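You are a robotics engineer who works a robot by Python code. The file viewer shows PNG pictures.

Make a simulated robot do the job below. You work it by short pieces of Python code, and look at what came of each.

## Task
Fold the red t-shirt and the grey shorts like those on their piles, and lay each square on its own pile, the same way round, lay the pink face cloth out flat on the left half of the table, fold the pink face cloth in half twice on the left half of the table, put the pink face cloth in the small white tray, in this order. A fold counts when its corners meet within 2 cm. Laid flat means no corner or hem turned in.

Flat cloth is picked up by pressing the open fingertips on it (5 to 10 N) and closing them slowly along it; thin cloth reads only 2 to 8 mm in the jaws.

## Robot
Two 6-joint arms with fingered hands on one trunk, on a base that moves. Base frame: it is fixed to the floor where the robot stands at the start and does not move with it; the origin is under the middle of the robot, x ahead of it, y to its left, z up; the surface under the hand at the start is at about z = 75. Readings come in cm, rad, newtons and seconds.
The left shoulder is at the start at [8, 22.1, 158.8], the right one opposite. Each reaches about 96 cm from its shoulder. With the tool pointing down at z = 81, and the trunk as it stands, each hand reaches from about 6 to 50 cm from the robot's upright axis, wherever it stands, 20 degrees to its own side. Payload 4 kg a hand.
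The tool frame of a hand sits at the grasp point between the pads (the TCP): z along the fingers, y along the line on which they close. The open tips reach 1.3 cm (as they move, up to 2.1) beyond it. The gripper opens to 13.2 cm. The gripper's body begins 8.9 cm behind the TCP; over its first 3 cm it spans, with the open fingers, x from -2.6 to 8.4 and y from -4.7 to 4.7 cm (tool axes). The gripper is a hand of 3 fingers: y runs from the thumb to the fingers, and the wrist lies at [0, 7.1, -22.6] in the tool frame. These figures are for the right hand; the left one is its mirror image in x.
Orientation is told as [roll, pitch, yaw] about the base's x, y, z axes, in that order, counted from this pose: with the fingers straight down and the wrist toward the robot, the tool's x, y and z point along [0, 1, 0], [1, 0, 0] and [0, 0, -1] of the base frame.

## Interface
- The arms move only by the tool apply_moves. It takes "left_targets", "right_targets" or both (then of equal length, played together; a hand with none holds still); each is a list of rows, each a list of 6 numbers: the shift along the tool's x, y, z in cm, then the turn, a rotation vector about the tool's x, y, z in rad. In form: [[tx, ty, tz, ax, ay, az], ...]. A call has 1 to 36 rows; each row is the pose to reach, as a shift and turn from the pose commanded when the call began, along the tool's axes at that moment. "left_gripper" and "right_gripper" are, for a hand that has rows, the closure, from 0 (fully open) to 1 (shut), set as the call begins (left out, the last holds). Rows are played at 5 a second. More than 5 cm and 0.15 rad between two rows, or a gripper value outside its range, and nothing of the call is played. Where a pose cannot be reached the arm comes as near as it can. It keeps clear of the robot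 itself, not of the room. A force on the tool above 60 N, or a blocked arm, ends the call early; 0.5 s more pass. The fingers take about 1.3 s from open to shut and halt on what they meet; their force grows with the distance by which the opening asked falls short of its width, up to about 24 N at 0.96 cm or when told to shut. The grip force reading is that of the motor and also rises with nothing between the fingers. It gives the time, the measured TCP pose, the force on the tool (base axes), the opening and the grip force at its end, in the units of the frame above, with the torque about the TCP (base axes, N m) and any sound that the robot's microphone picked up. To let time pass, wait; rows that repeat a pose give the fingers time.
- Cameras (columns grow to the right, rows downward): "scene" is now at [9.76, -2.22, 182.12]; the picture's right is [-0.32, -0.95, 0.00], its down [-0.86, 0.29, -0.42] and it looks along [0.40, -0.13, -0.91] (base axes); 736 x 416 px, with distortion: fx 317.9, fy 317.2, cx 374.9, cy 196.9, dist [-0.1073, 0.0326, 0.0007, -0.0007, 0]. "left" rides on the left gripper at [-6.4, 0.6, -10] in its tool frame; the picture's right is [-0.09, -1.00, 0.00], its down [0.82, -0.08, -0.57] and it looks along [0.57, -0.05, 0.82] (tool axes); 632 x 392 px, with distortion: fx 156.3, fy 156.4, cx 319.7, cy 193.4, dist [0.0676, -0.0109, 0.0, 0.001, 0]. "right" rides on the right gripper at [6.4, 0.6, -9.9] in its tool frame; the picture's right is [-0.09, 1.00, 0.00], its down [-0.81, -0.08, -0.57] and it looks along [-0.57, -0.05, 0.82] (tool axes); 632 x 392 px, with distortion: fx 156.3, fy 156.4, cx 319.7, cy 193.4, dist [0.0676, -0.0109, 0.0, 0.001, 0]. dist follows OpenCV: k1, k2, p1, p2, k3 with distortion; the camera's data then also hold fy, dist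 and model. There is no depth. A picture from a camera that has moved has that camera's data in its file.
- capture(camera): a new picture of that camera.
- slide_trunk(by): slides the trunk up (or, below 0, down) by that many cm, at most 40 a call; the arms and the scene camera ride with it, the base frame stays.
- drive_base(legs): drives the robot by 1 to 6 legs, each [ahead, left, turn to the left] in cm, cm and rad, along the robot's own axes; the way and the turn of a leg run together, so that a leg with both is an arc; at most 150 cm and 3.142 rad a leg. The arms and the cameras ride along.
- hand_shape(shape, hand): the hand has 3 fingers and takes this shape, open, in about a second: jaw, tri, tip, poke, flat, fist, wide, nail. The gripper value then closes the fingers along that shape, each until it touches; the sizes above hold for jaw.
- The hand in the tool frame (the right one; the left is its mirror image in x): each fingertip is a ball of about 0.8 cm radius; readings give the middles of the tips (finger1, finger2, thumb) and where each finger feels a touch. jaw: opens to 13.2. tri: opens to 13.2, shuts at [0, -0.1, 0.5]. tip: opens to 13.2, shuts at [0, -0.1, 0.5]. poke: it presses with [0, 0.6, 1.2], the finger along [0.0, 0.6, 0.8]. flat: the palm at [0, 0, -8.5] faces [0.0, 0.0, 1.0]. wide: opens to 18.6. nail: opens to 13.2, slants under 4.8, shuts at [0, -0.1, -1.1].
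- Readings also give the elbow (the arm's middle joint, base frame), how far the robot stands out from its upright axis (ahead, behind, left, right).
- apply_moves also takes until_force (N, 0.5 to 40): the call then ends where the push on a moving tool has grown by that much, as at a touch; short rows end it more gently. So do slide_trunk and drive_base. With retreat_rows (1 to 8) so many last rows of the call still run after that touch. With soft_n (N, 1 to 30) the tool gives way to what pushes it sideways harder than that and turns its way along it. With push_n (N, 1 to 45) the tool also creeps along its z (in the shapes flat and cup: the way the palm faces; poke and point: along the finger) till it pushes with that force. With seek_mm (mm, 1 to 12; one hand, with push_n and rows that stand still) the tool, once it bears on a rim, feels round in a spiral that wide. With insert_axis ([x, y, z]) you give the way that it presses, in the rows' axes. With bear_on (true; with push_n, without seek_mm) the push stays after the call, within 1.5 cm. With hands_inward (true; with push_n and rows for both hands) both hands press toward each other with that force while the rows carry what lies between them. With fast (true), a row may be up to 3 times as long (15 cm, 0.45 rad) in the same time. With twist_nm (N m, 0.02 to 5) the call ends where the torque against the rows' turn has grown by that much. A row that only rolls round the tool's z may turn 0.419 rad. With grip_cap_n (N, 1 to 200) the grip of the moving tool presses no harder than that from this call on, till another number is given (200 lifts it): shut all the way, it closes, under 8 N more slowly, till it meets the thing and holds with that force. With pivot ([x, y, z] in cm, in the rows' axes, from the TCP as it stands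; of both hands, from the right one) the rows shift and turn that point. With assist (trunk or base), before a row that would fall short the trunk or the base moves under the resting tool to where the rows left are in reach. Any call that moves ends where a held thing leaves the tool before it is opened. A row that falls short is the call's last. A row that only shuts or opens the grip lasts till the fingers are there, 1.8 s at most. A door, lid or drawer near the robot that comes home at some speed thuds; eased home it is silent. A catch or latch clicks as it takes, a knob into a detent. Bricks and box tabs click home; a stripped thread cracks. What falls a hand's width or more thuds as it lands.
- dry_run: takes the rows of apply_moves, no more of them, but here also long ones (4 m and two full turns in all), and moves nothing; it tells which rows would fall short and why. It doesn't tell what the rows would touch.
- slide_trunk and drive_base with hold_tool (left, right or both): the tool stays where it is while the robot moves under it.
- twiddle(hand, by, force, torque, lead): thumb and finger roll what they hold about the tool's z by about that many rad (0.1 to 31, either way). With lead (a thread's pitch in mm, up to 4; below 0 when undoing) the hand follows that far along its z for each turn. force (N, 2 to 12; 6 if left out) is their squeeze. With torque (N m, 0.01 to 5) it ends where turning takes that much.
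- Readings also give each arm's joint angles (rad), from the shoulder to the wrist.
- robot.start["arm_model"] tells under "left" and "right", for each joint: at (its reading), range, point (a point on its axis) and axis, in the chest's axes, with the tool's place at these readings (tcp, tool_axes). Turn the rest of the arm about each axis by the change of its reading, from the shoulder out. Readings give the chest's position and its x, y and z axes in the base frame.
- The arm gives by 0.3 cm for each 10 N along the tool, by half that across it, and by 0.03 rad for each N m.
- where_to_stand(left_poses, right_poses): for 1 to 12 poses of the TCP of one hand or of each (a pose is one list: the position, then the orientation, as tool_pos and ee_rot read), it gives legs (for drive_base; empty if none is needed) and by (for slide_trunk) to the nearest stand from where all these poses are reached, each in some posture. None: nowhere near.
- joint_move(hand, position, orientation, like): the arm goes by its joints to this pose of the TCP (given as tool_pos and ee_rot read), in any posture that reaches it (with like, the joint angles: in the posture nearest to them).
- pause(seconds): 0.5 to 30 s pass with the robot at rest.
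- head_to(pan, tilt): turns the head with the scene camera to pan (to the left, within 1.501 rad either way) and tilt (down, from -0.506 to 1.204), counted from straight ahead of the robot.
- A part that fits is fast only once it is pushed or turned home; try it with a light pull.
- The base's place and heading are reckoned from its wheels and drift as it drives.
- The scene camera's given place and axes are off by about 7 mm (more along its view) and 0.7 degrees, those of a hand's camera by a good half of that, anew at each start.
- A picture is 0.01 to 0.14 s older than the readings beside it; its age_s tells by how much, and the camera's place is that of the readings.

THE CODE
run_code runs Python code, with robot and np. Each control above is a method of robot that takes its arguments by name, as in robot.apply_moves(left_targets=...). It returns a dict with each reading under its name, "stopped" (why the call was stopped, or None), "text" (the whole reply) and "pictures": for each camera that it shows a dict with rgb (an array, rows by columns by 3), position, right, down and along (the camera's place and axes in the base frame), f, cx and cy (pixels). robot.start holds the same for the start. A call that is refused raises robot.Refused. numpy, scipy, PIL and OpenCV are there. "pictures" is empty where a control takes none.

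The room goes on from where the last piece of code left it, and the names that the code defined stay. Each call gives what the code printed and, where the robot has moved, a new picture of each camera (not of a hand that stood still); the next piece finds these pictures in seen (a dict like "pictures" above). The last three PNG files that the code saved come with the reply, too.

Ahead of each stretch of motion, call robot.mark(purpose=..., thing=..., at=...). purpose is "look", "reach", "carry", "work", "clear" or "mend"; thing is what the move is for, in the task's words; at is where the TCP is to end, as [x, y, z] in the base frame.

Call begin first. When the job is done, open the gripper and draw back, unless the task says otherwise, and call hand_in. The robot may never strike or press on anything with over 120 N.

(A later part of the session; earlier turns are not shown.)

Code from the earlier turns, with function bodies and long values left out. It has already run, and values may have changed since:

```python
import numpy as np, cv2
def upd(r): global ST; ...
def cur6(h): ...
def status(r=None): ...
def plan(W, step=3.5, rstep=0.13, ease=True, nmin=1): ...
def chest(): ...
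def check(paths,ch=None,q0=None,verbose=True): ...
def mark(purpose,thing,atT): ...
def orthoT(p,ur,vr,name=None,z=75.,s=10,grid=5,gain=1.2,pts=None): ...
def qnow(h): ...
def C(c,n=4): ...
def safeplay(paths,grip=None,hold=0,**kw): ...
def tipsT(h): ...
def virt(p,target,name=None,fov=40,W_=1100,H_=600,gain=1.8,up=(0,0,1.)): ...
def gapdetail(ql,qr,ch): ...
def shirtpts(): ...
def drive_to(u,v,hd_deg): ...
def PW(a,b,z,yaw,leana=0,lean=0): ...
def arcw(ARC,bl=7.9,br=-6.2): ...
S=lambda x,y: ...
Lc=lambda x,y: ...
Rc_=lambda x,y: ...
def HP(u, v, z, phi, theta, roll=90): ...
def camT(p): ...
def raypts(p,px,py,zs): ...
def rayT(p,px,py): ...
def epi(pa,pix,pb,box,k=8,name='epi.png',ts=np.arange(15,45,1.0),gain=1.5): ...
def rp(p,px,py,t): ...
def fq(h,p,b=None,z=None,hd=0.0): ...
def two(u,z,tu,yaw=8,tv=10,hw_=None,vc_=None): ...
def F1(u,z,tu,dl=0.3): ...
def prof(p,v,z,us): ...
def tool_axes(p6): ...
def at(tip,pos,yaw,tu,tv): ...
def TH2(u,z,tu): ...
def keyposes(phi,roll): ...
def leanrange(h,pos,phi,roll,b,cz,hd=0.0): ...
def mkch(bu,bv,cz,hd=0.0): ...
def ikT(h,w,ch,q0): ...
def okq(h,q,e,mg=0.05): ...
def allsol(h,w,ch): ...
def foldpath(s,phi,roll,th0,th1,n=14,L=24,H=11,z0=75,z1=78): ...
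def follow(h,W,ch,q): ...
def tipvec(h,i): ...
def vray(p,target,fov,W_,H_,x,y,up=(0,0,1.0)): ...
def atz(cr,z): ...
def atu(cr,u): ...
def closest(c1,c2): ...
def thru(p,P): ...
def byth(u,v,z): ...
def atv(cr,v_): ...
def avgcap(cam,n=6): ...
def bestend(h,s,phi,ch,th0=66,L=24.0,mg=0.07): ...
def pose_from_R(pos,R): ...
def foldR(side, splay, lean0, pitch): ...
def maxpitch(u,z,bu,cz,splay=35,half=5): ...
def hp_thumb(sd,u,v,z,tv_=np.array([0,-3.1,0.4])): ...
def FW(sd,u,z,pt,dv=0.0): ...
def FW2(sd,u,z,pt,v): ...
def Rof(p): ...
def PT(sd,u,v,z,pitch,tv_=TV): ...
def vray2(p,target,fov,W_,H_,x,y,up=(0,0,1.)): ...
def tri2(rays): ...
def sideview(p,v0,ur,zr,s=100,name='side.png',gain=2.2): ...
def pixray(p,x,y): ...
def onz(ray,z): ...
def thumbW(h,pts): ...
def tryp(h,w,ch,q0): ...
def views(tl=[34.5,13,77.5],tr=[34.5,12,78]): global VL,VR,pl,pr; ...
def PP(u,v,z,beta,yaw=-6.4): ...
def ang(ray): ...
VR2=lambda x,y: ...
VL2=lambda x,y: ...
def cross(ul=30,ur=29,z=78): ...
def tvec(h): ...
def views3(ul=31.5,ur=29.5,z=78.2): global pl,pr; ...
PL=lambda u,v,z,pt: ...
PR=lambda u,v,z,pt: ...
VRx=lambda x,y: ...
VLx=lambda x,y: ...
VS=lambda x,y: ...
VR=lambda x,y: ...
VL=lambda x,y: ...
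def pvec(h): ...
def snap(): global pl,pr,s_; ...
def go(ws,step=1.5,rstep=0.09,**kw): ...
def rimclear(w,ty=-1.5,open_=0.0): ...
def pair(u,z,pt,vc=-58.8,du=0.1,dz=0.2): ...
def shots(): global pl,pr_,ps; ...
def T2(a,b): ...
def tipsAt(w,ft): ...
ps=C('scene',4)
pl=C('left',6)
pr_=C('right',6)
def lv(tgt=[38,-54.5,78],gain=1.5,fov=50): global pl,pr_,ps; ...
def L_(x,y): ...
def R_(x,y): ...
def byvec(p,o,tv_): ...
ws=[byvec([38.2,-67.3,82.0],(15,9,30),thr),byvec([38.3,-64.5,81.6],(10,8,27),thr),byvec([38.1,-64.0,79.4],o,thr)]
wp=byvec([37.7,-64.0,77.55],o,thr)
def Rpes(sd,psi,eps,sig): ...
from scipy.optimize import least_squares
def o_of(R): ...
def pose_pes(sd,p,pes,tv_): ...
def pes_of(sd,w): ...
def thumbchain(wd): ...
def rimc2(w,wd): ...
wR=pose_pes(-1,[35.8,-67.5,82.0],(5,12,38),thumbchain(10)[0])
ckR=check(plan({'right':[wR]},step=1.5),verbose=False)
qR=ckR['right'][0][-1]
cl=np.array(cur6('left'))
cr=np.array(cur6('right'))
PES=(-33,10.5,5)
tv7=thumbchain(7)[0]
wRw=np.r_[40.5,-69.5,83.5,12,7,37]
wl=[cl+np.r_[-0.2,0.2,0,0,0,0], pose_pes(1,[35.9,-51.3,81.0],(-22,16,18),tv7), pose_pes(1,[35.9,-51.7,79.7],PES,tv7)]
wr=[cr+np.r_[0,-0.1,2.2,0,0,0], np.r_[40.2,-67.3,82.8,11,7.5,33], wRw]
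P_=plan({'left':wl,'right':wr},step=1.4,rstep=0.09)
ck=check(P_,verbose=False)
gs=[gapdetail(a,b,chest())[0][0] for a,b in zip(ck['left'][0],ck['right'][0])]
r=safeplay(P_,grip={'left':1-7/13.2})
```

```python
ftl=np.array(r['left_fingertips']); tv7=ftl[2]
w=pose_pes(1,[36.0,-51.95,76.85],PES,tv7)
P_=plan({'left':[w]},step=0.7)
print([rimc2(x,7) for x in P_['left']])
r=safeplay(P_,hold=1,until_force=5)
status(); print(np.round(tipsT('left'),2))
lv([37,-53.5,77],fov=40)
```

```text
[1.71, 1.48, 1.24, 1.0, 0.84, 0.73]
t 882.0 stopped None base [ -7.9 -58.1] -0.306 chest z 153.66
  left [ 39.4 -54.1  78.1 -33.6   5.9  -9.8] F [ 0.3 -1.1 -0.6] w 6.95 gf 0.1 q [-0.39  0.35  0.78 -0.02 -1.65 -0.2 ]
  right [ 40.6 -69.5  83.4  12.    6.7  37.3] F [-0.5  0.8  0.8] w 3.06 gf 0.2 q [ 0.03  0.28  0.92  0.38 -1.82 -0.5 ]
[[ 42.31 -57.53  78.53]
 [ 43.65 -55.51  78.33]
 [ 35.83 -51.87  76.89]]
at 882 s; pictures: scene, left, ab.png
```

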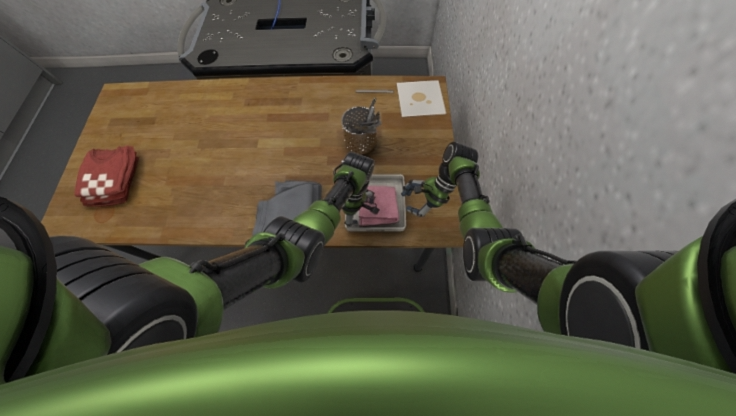

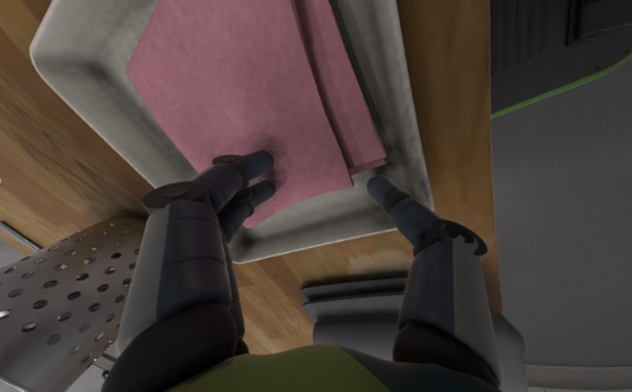

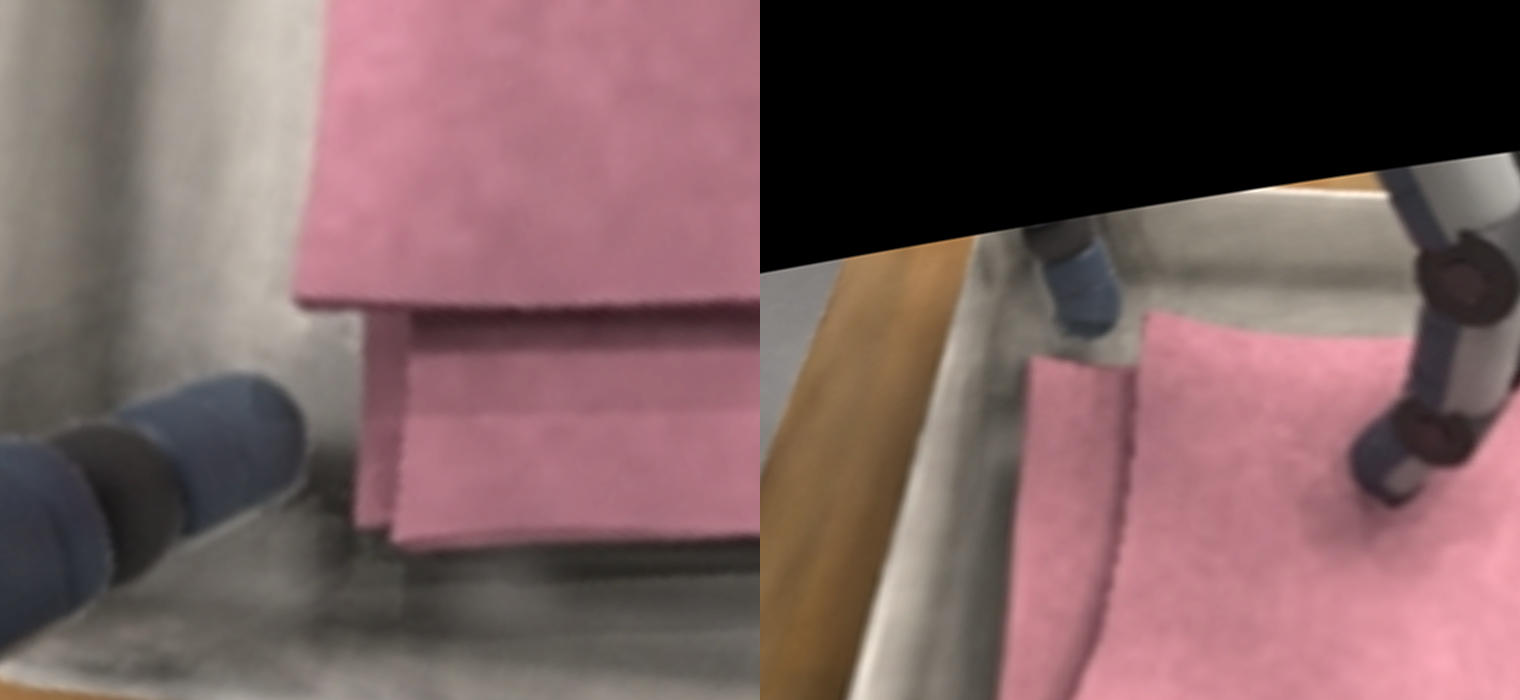

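```python
c=np.array(cur6('left'))
P_=plan({'left':[c+np.r_[0.3,0,0,0,0,0]]},step=0.15)
r=safeplay(P_,grip={'left':1-3.0/13.2},hold=2)
status(); print(np.round(tipsT('left'),2))
lv([37,-53.5,77],fov=40)
```

```text
t 883.4 stopped None base [ -7.9 -58.1] -0.306 chest z 153.66
  left [ 39.8 -54.1  78.1 -33.6   5.9  -9.8] F [ 0.3 -0.4 -0.5] w 2.71 gf 2.6 q [-0.39  0.36  0.76 -0.02 -1.65 -0.21]
  right [ 40.6 -69.5  83.4  12.    6.7  37.3] F [-0.4  0.4 -0.2] w 3.06 gf 0.1 q [ 0.03  0.28  0.92  0.38 -1.82 -0.5 ]
[[ 40.6  -56.16  78.16]
 [ 42.15 -54.17  78.02]
 [ 38.39 -53.28  77.6 ]]
at 883 s; pictures: scene, left, ab.png
```

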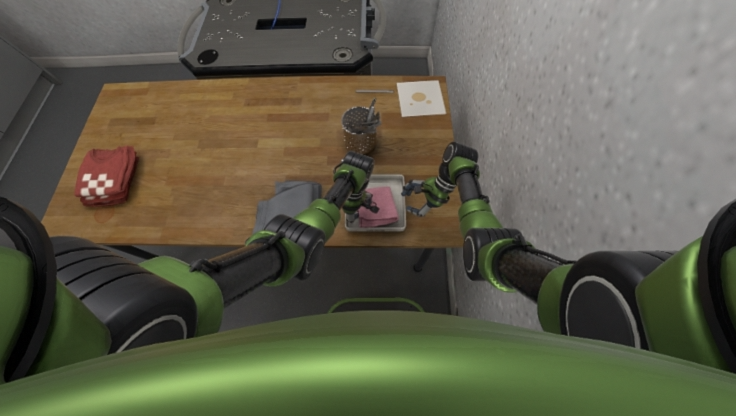

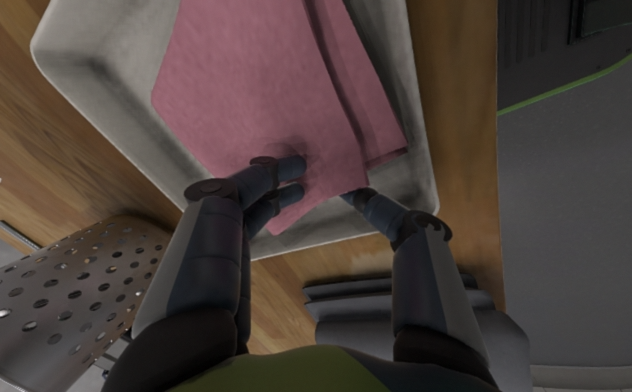

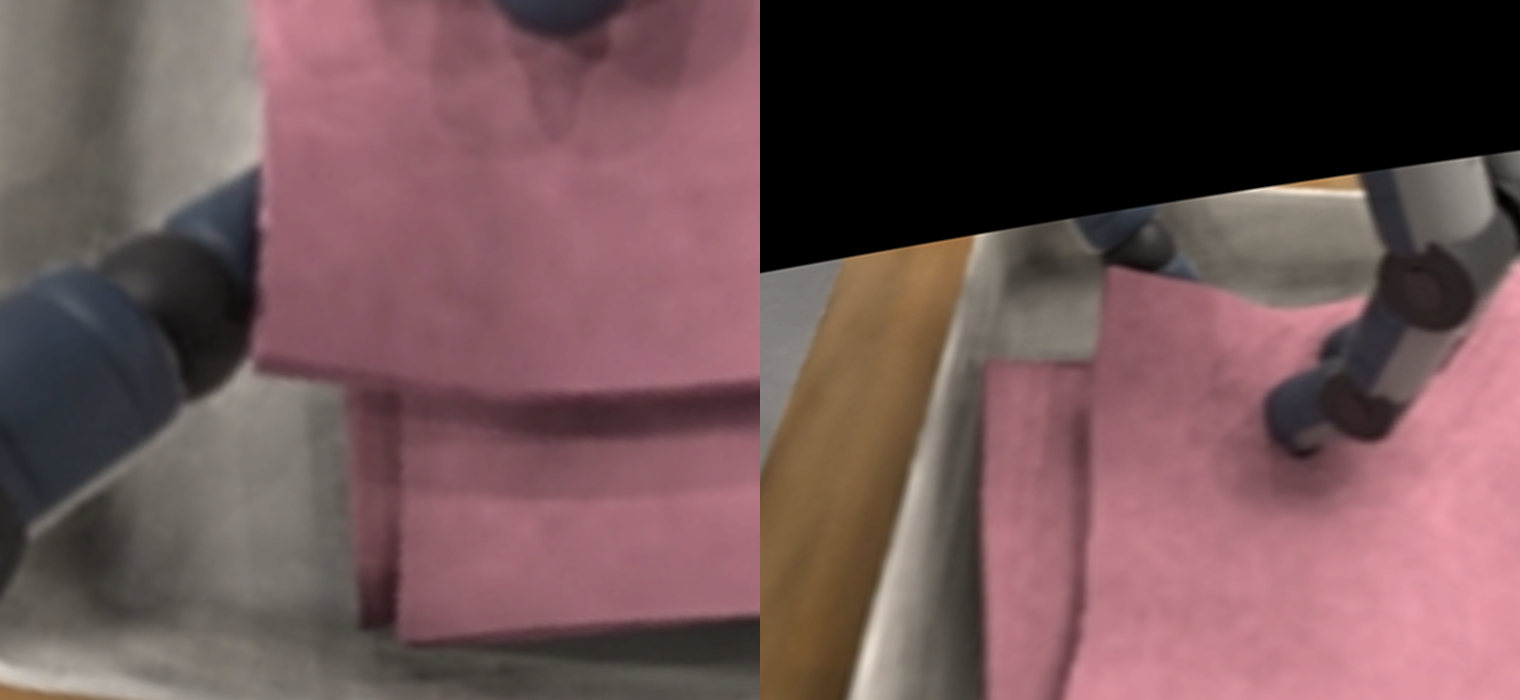

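```python
c=np.array(cur6('left'))
r=safeplay(plan({'left':[c+np.r_[0,-0.1,0.8,0,0,0]]},step=0.4))
r=safeplay(plan({'left':[c+np.r_[-0.7,-0.2,0.9,0,0,0]]},step=0.3),grip={'left':1.0},hold=3,grip_cap_n=7.5)
status(); print(np.round(tipsT('left'),2),r['left_fingertips'])
lv([37,-54.5,77.5],fov=50)
orthoT(pl,(30,54),(-70,-47),'ol.png',z=76.8,s=36,grid=1,gain=1.4)
orthoT(pr_,(30,54),(-70,-47),'or.png',z=76.8,s=36,grid=1,gain=1.4)
print(camT(pl),camT(pr_))
```

```text
STOPPED stopped in row 4 (left hand): the held thing left the tool; the commanded pose is now the measured one
t 886.9 stopped None base [ -7.9 -58.1] -0.306 chest z 153.66
  left [ 39.1 -54.1  79.1 -33.6   5.9  -9.8] F [ 0.9 -0.3  0.5] w 0.02 gf 4.1 q [-0.39  0.32  0.86 -0.02 -1.7  -0.2 ]
  right [ 40.6 -69.5  83.4  12.    6.7  37.3] F [0.9 0.6 0. ] w 3.06 gf 0.2 q [ 0.03  0.28  0.92  0.38 -1.82 -0.5 ]
[[ 38.94 -55.55  78.66]
 [ 40.42 -53.68  78.41]
 [ 38.38 -53.83  78.3 ]] [[-1.19, 0.58, 0.63], [1.2, 0.75, 0.71], [-0.05, -0.87, 0.63]]
[ 35.19 -57.96  89.59] [ 37.9  -70.41  95.33]
at 887 s; pictures: scene, left, ab.png, ol.png, or.png
```

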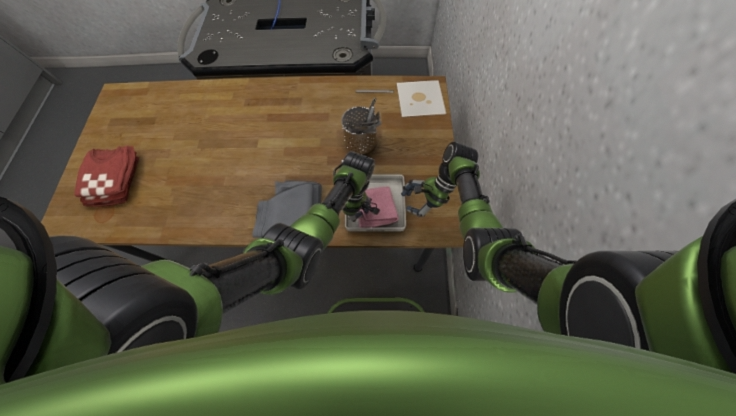

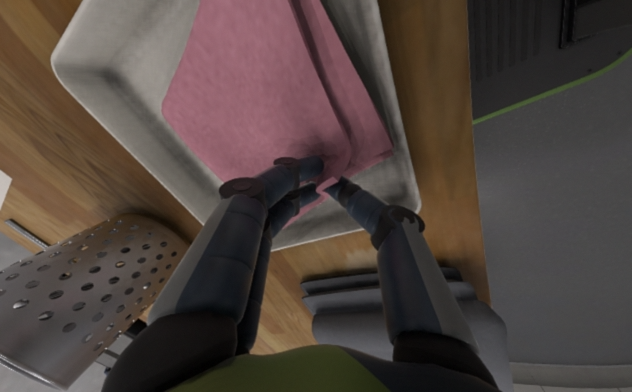

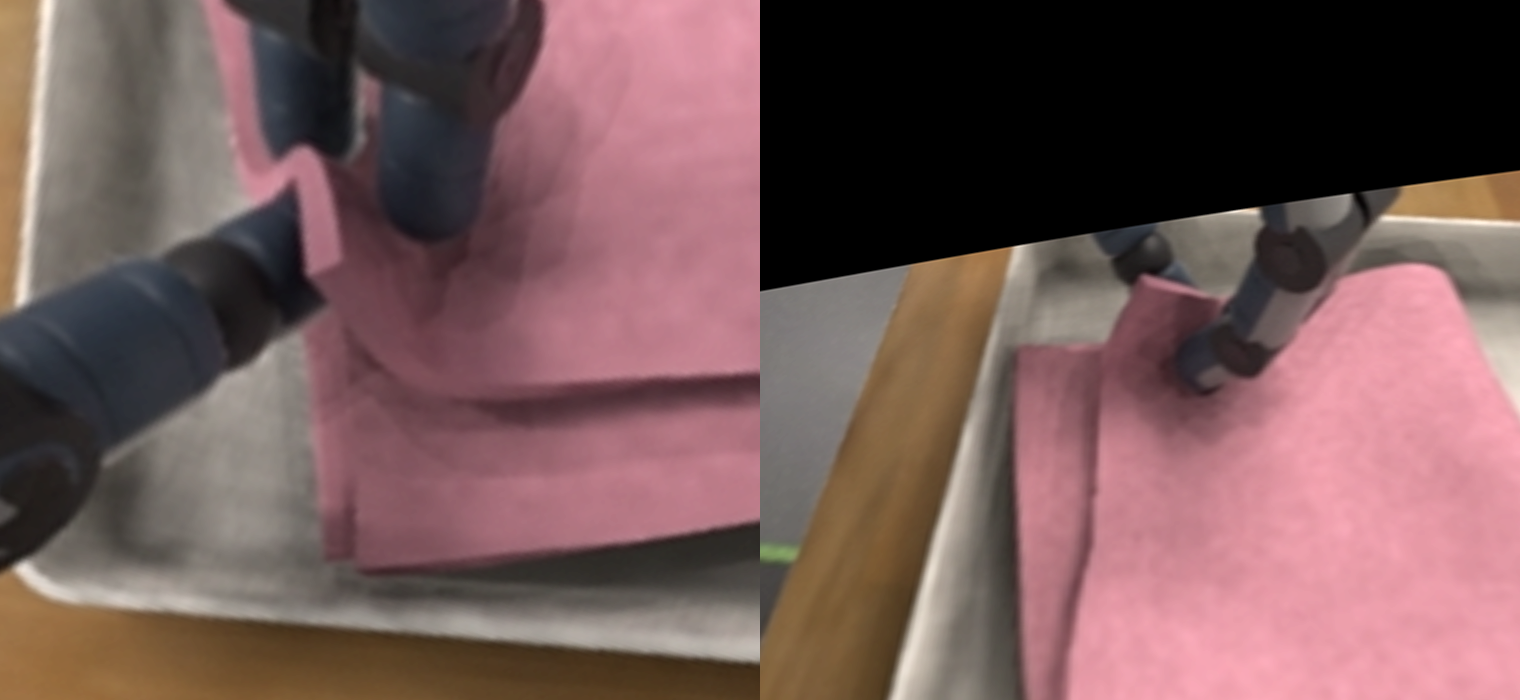

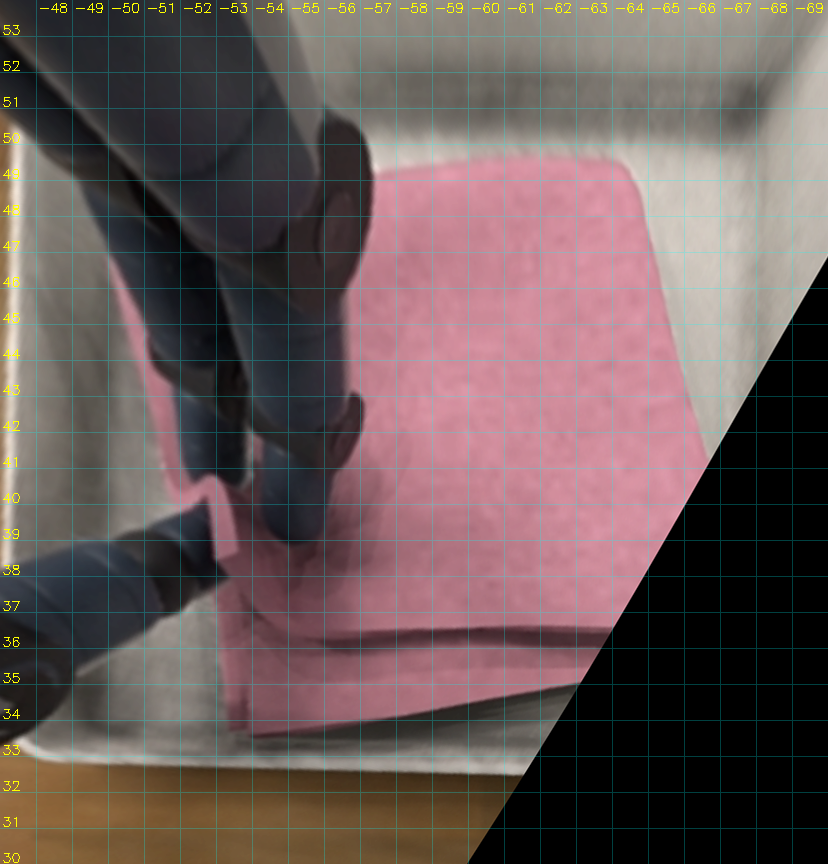

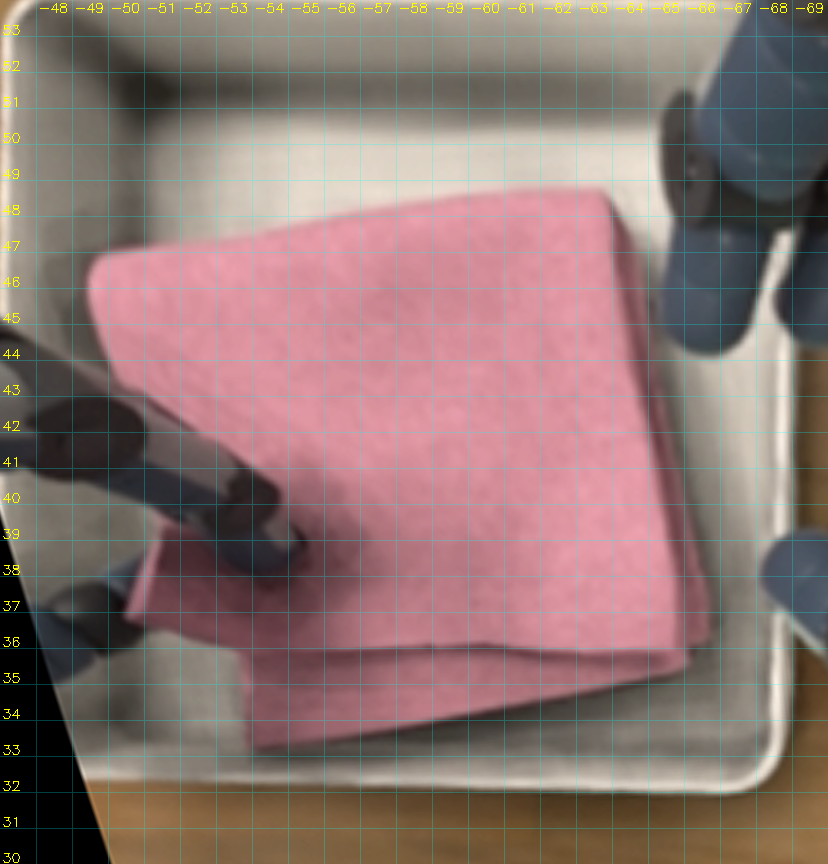

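```python
plF=pl; prF=pr_
c=np.array(cur6('left'))
mark('mend','pink face cloth',[37.2,-55.3,79.6])
ws=[c+np.r_[-0.2,-0.4,1.8,0,0,0],c+np.r_[-0.7,-1.0,2.9,0,0,0],c+np.r_[-1.5,-1.2,1.8,0,0,0],c+np.r_[-1.9,-1.2,0.6,0,0,0]]
P_=plan({'left':ws},step=0.6)
print([rimc2(x,0) for x in P_['left']])
ck=check(P_,verbose=False); print(min(gapdetail(q,qnow('right'),chest())[0][0] for q in ck['left'][0]))
r=safeplay(P_,hold=2)
status(); print(np.round(tipsT('left'),2),r['left_fingertips'])
lv([37,-54.5,77.5],fov=50)
orthoT(pl,(30,54),(-70,-47),'ol.png',z=76.8,s=36,grid=1,gain=1.4)
orthoT(pr_,(30,54),(-70,-47),'or.png',z=76.8,s=36,grid=1,gain=1.4)
print(camT(pl),camT(pr_))
```

```text
[1.96, 2.37, 2.77, 3.16, 3.5, 3.75, 3.42, 2.86, 2.29, 1.73, 1.33, 1.18]
6.9
t 889.9 stopped None base [ -7.9 -58.1] -0.306 chest z 153.66
  left [ 37.  -55.5  79.6 -33.6   5.9  -9.8] F [ 0.3  0.3 -0.7] w 0.02 gf 7.4 q [-0.44  0.26  0.96  0.   -1.74 -0.16]
  right [ 40.6 -69.5  83.4  12.    6.7  37.3] F [-0.4 -0.7  0.1] w 3.06 gf 0.1 q [ 0.03  0.29  0.92  0.38 -1.82 -0.5 ]
[[ 37.01 -57.07  79.23]
 [ 38.13 -54.96  78.96]
 [ 36.42 -55.16  79.02]] [[-1.23, 0.78, 0.62], [1.16, 0.52, 0.64], [0.04, -0.77, 0.44]]
[ 33.29 -59.01  90.18] [ 37.9  -70.41  95.33]
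at 890 s; pictures: scene, left, ab.png, ol.png, or.png
```

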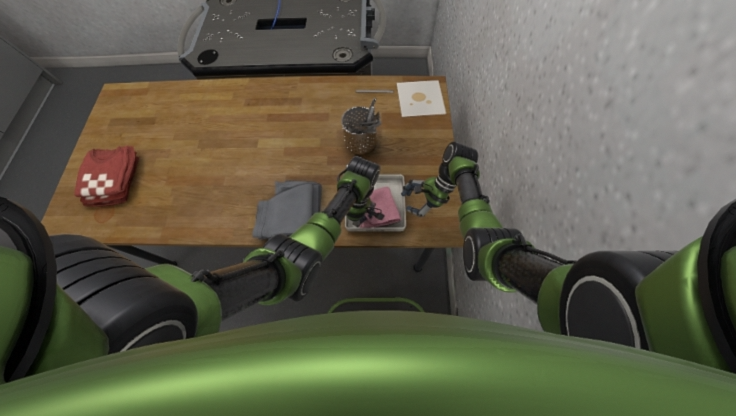

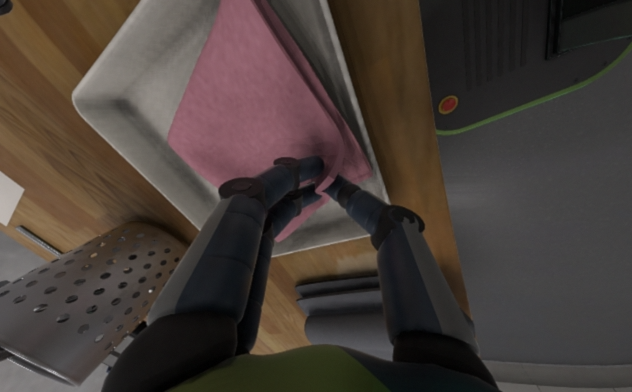

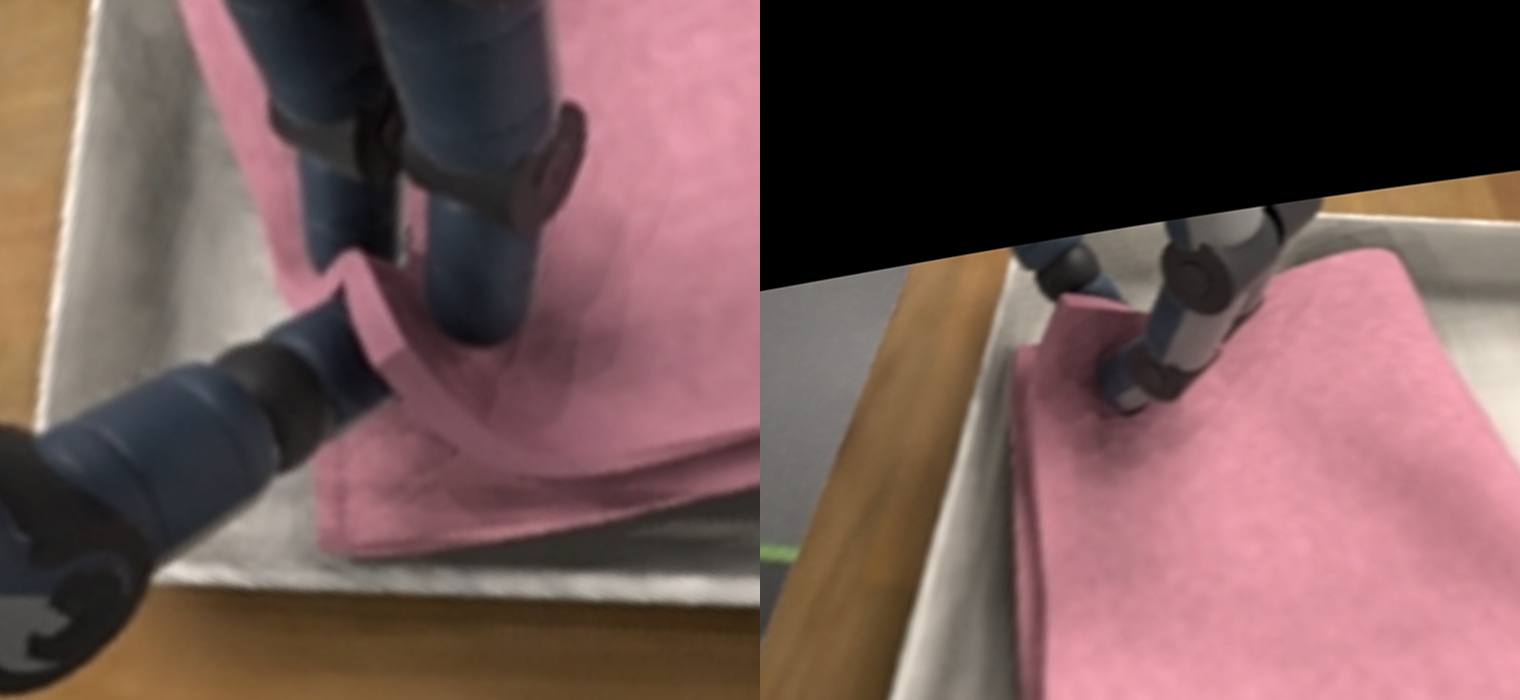

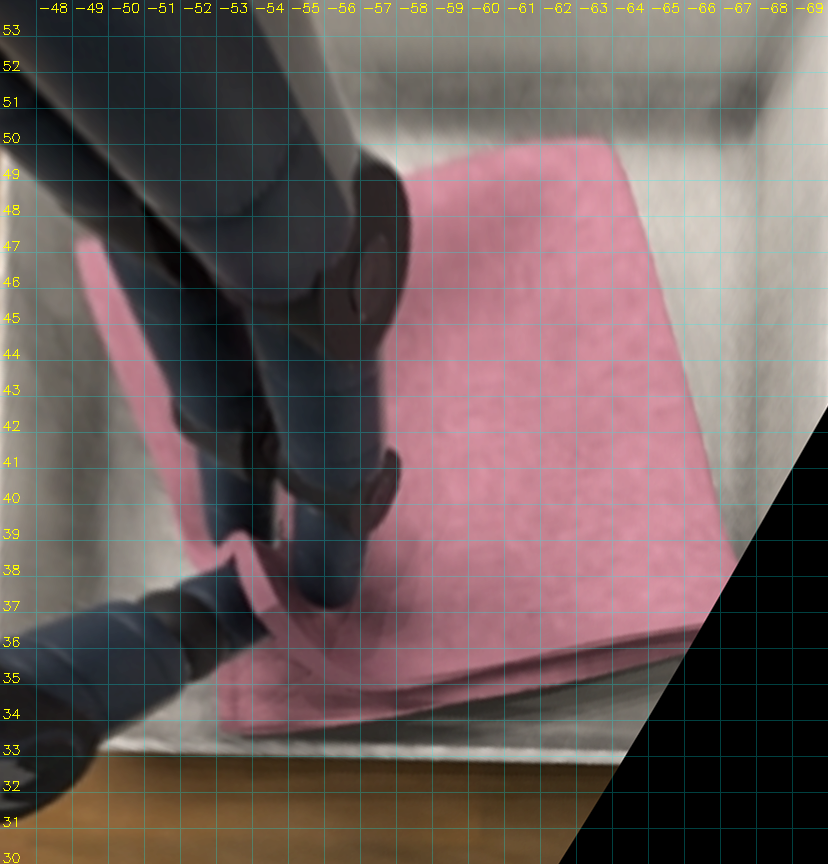

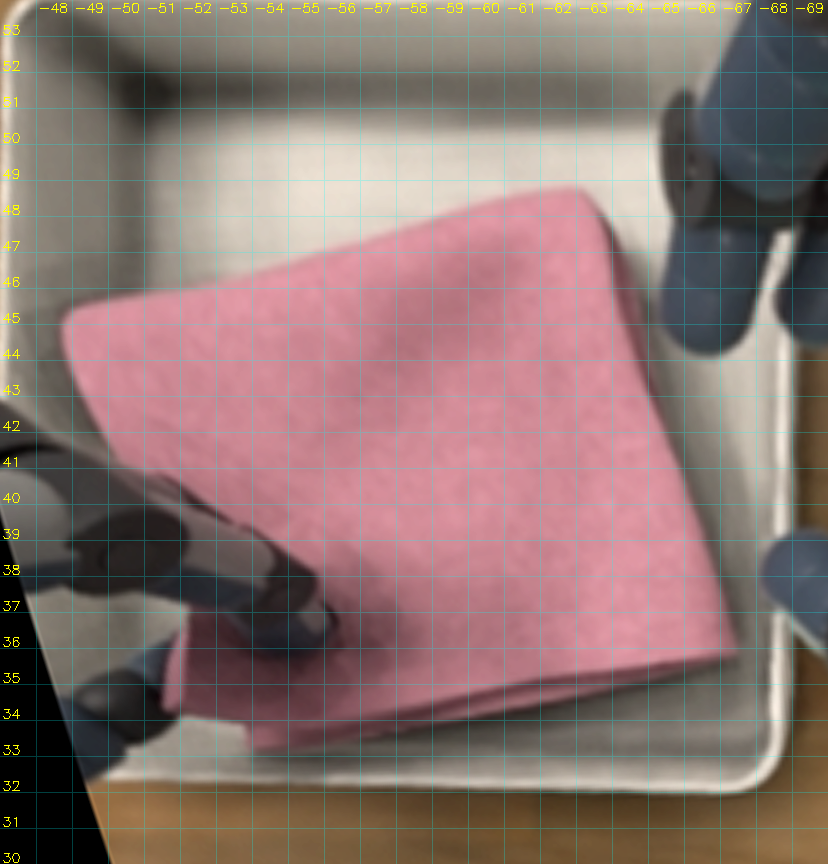

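```python
plG=pl; prG=pr_
upd(robot.pause(seconds=2.0))
c=np.array(cur6('left'))
mark('clear','pink face cloth',[37.4,-52.4,81.8])
ws=[c+np.r_[0.4,-0.2,0.4,0,0,0],c+np.r_[0.4,1.0,0.9,0,0,0],c+np.r_[0.4,3.2,2.2,0,0,0]]
P_=plan({'left':ws},step=0.7)
print([rimc2(x,2.2) for x in P_['left']])
assert min(rimc2(x,2.2) for x in P_['left'])>0.3
r=safeplay(P_,grip={'left':0.83},hold=2)
status(); print(np.round(tipsT('left'),2))
lv([36,-54.5,77.3],fov=40)
orthoT(pl,(30,54),(-70,-47),'ol.png',z=76.8,s=36,grid=1,gain=1.4)
orthoT(pr_,(30,54),(-70,-47),'or.png',z=76.8,s=36,grid=1,gain=1.4)
print(camT(pl),camT(pr_))
```

```text
[0.87, 1.31, 1.45, 1.59, 1.78, 2.01, 2.24, 2.18, 2.14]
t 894.2 stopped None base [ -7.9 -58.1] -0.306 chest z 153.66
  left [ 37.5 -52.3  81.9 -33.6   5.8  -9.9] F [0.2 0.3 1. ] w 2.25 gf 0.0 q [-0.37  0.2   1.11 -0.03 -1.84 -0.23]
  right [ 40.6 -69.5  83.4  12.    6.7  37.3] F [ 0.1  0.5 -0.1] w 3.06 gf 0.1 q [ 0.03  0.29  0.92  0.38 -1.82 -0.5 ]
[[ 38.47 -54.45  81.83]
 [ 39.77 -52.46  81.61]
 [ 35.92 -51.29  81.11]]
[ 33.72 -55.96  92.41] [ 37.9  -70.39  95.33]
at 894 s; pictures: scene, left, ab.png, ol.png, or.png
```

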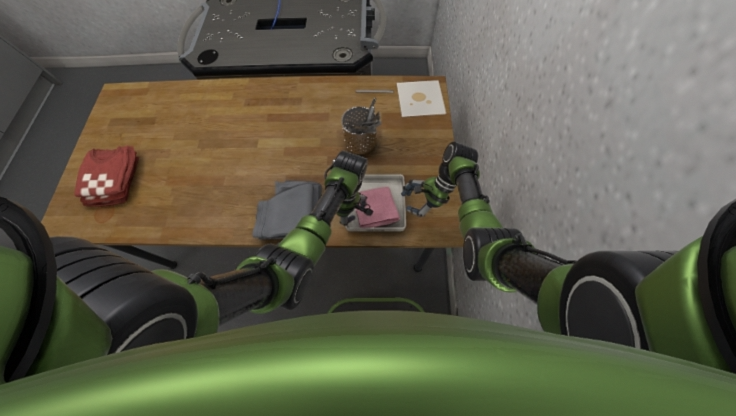

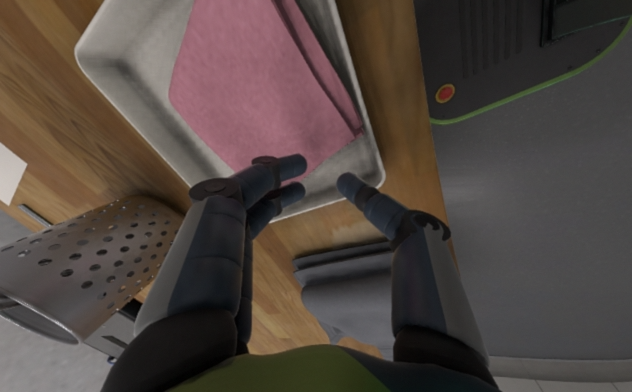

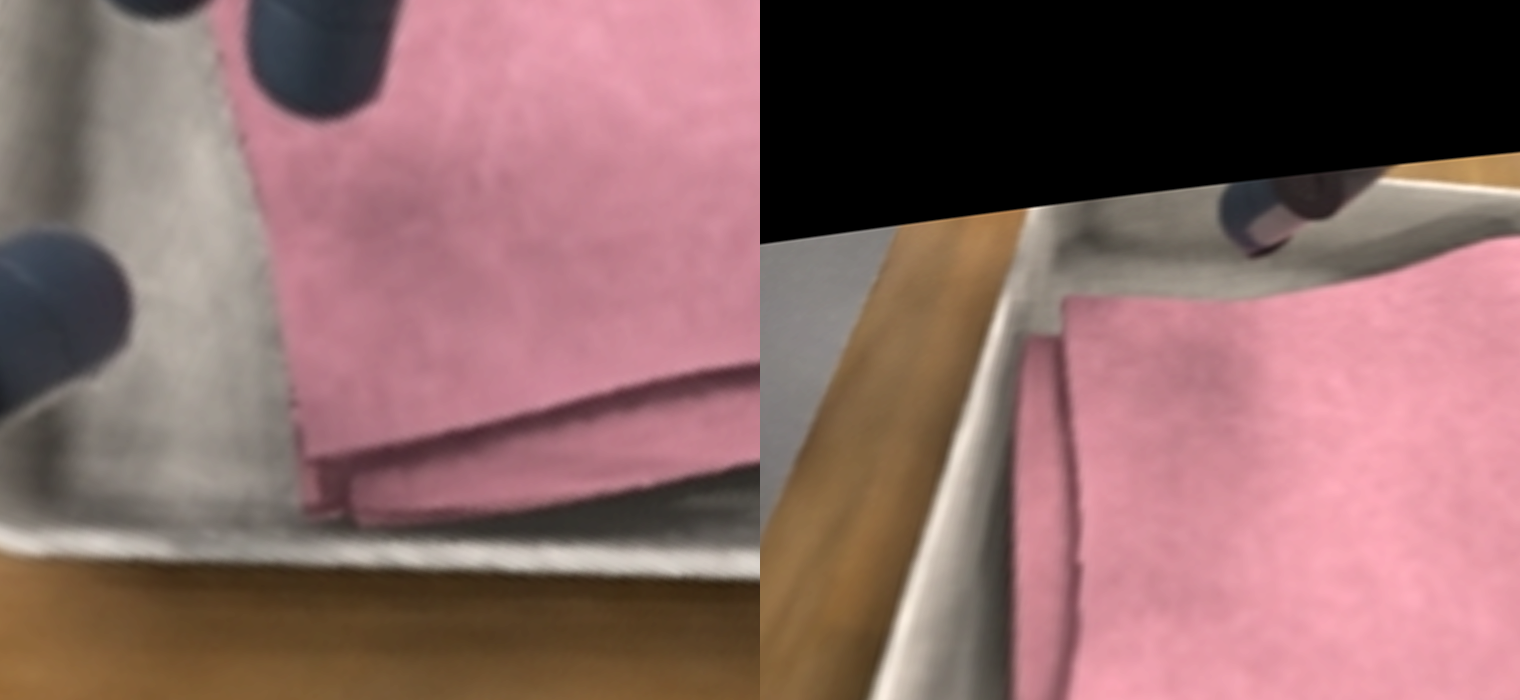

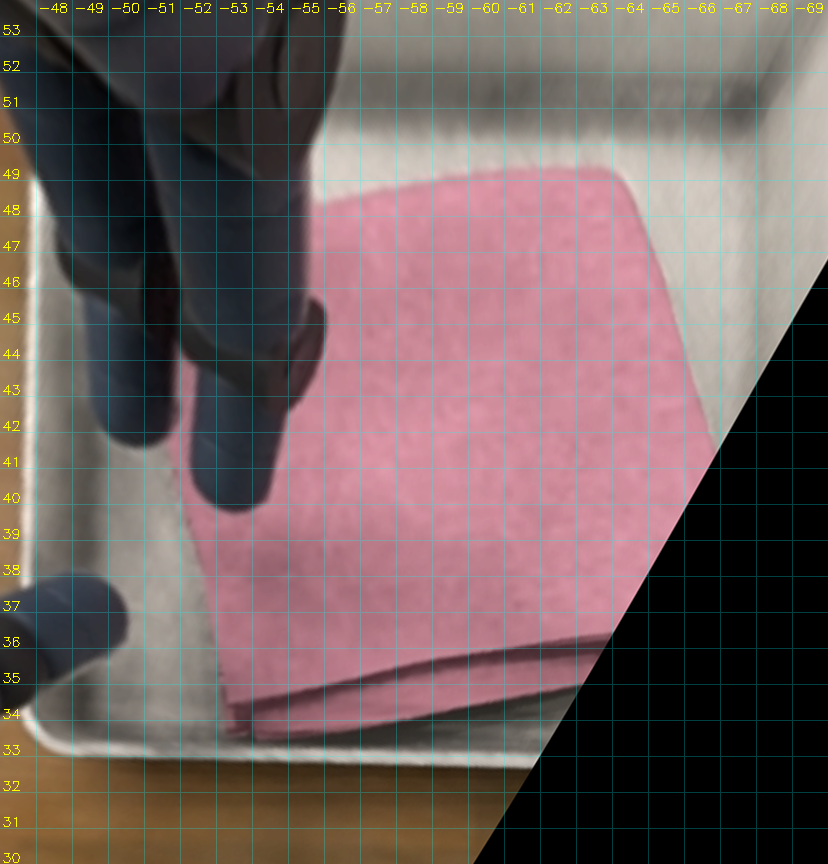

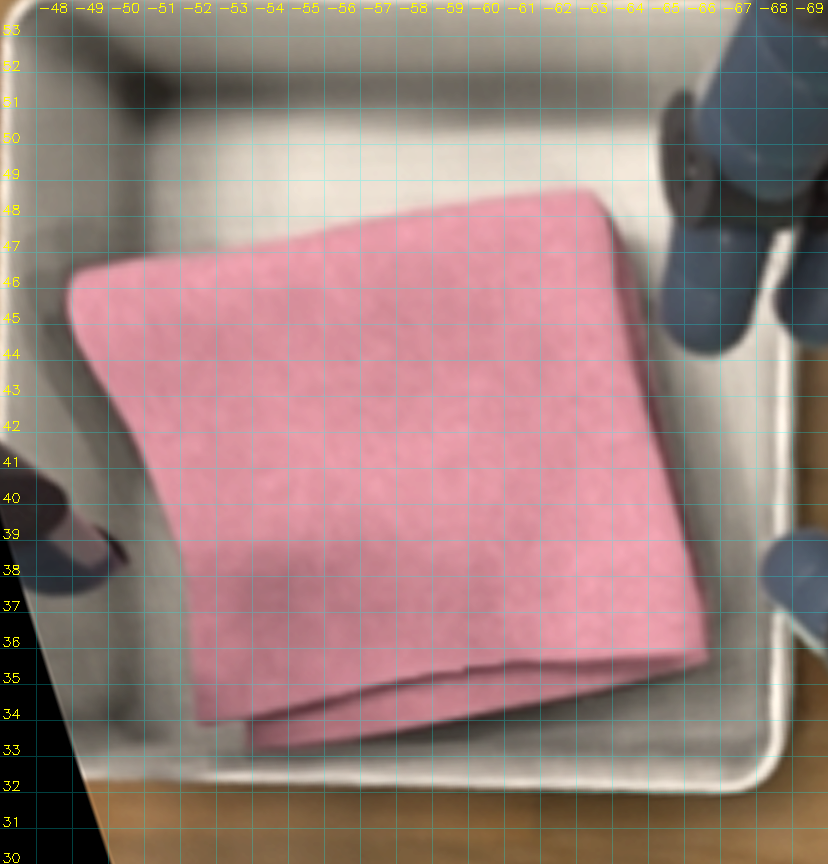

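```python
plH=pl; prH=pr_
tg=[36,-54.5,77.3]
def L_(x,y): return vray2(pl,tg,40,760,700,x,y,up=(1,0,0))
def R_(x,y): return vray2(pr_,tg,40,760,700,x-760,y)
a=tri2([L_(305,459),R_(1066,298)]); b=tri2([L_(354,523),R_(1028,337)]); print('L4',a,'L3',b)
print('L2',onz(L_(305,517),76.3))
virt(pl,[34.2,-54,77],'v1.png',fov=22,W_=1000,H_=800,gain=2.0,up=(1,0,0))
virt(pr_,[37,-65,77.5],'v2.png',fov=35,W_=1000,H_=800,gain=1.6)
orthoT(C('scene',8),(29,56),(-72,-45),'os.png',z=77,s=32,grid=1,gain=1.4)
```

```text
L4 (array([ 34.26, -53.54,  77.87]), [0.13, 0.13]) L3 (array([ 33.38, -54.12,  77.01]), [0.11, 0.11])
L2 [ 33.57 -53.24  76.3 ]
at 894 s; pictures: v1.png, v2.png, os.png
```

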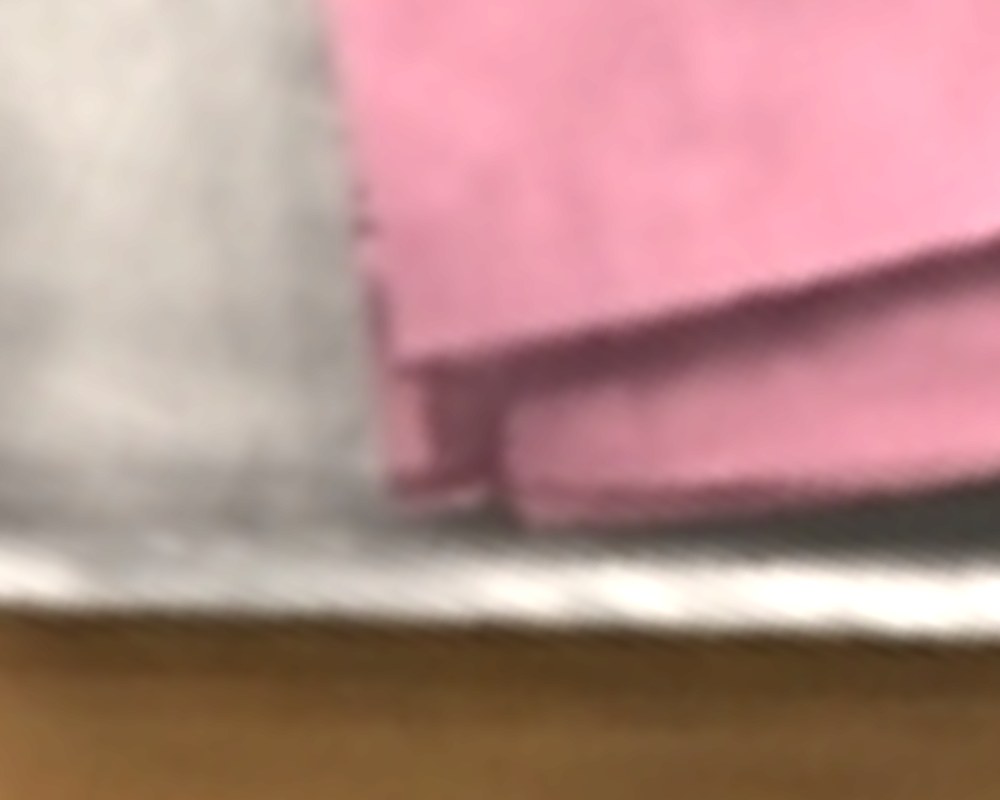

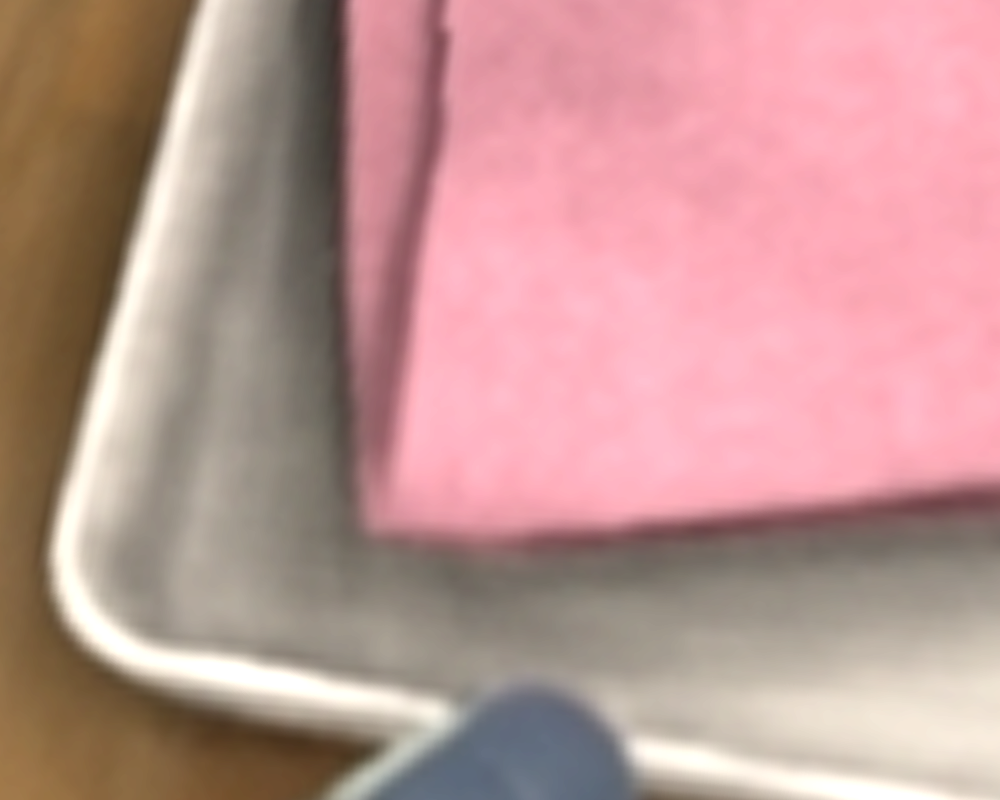

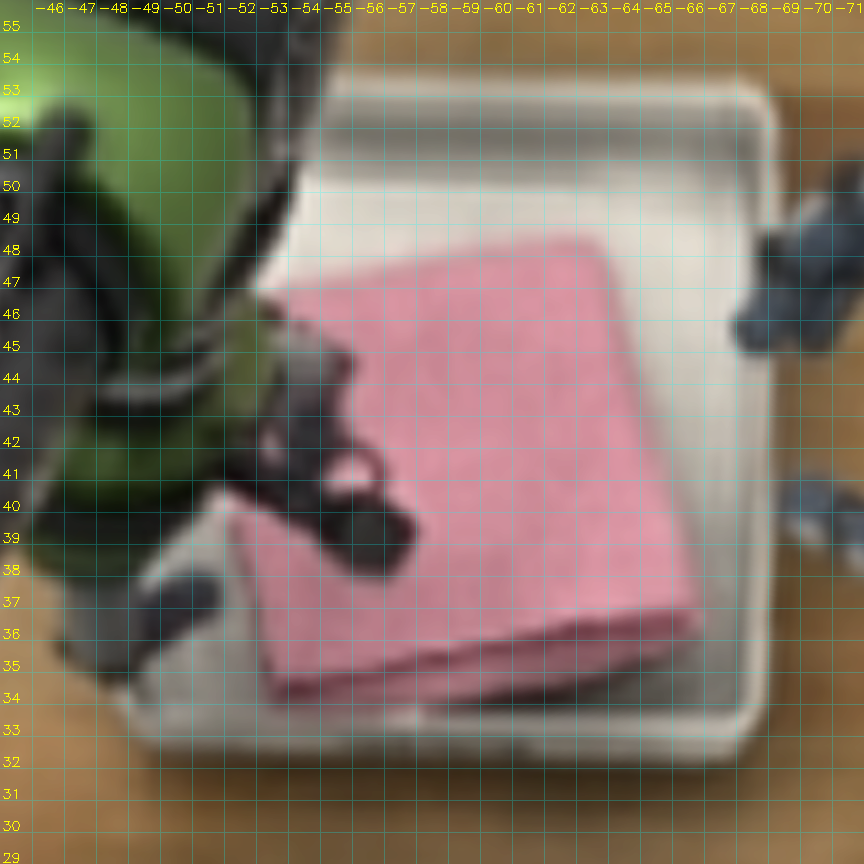

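```python
cl=np.array(cur6('left')); cr=np.array(cur6('right'))
wl=[cl+np.r_[0,0.3,4.5,0,0,0],np.r_[35.5,-47.5,93,-22,5,-12],np.r_[30,-41,100,-10,5,-12]]
wr=[cr+np.r_[0,-0.2,4.5,0,0,0],np.r_[37,-72,94,11,6,27],np.r_[30,-75,100,10,5,15]]
P_=plan({'left':wl,'right':wr},step=3.0,rstep=0.1)
ck=check(P_)
gs=[gapdetail(a,b,chest())[0][0] for a,b in zip(ck['left'][0],ck['right'][0])]; print(gs)
print([np.round(x[2],1) for x in P_['left']])
assert min(gs)>3.2 and ck['left'][1]<0.3 and ck['right'][1]<0.3
mark('clear','pink face cloth',[30,-41,100])
r=safeplay(P_,grip={'left':0.0,'right':0.0},hold=1,grip_cap_n=200)
status()
ps=C('scene',8); pl=C('left',6); pr_=C('right',6)
orthoT(ps,(29,56),(-72,-45),'os.png',z=77,s=32,grid=1,gain=1.4)
orthoT(pl,(29,56),(-72,-45),'ol.png',z=77,s=32,grid=1,gain=1.4)
orthoT(pr_,(29,56),(-72,-45),'or.png',z=77,s=32,grid=1,gain=1.4)
print(camT(pl),camT(pr_))
```

```text
chk left n 10 err 23.07 margin [1.5  1.08 0.47 2.72 0.   2.76] maxdq [0.06 0.04 0.12 0.04 0.08 0.03] |q5|min 1.84 elbow zmin 116 qend [-0.01 -0.08  2.09  0.14 -2.01 -0.11]
 chk right n 10 err 22.63 margin [1.83 1.09 0.5  2.47 0.   2.52] maxdq [0.01 0.05 0.15 0.04 0.09 0.07] |q5|min 1.82 elbow zmin 116 qend [-0.01 -0.06  2.06  0.18 -2.01 -0.15]
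[10.0, 10.1, 10.4, 10.8, 11.7, 13.0, 14.5, 16.2, 18.2, 19.8, 20.5]
[np.float64(83.1), np.float64(85.7), np.float64(88.4), np.float64(90.6), np.float64(92.6), np.float64(94.7), np.float64(96.6), np.float64(98.3), np.float64(99.5), np.float64(100.0)]
Traceback (most recent call last):
  File "code407", line 8, in <module>
    assert min(gs)>3.2 and ck['left'][1]<0.3 and ck['right'][1]<0.3
           ^^^^^^^^^^^^^^^^^^^^^^^^^^^^^^^^^^^^^^^^^^^^^^^^^^^^^^^^
AssertionError
at 894 s; pictures: none, as the robot has not moved
```

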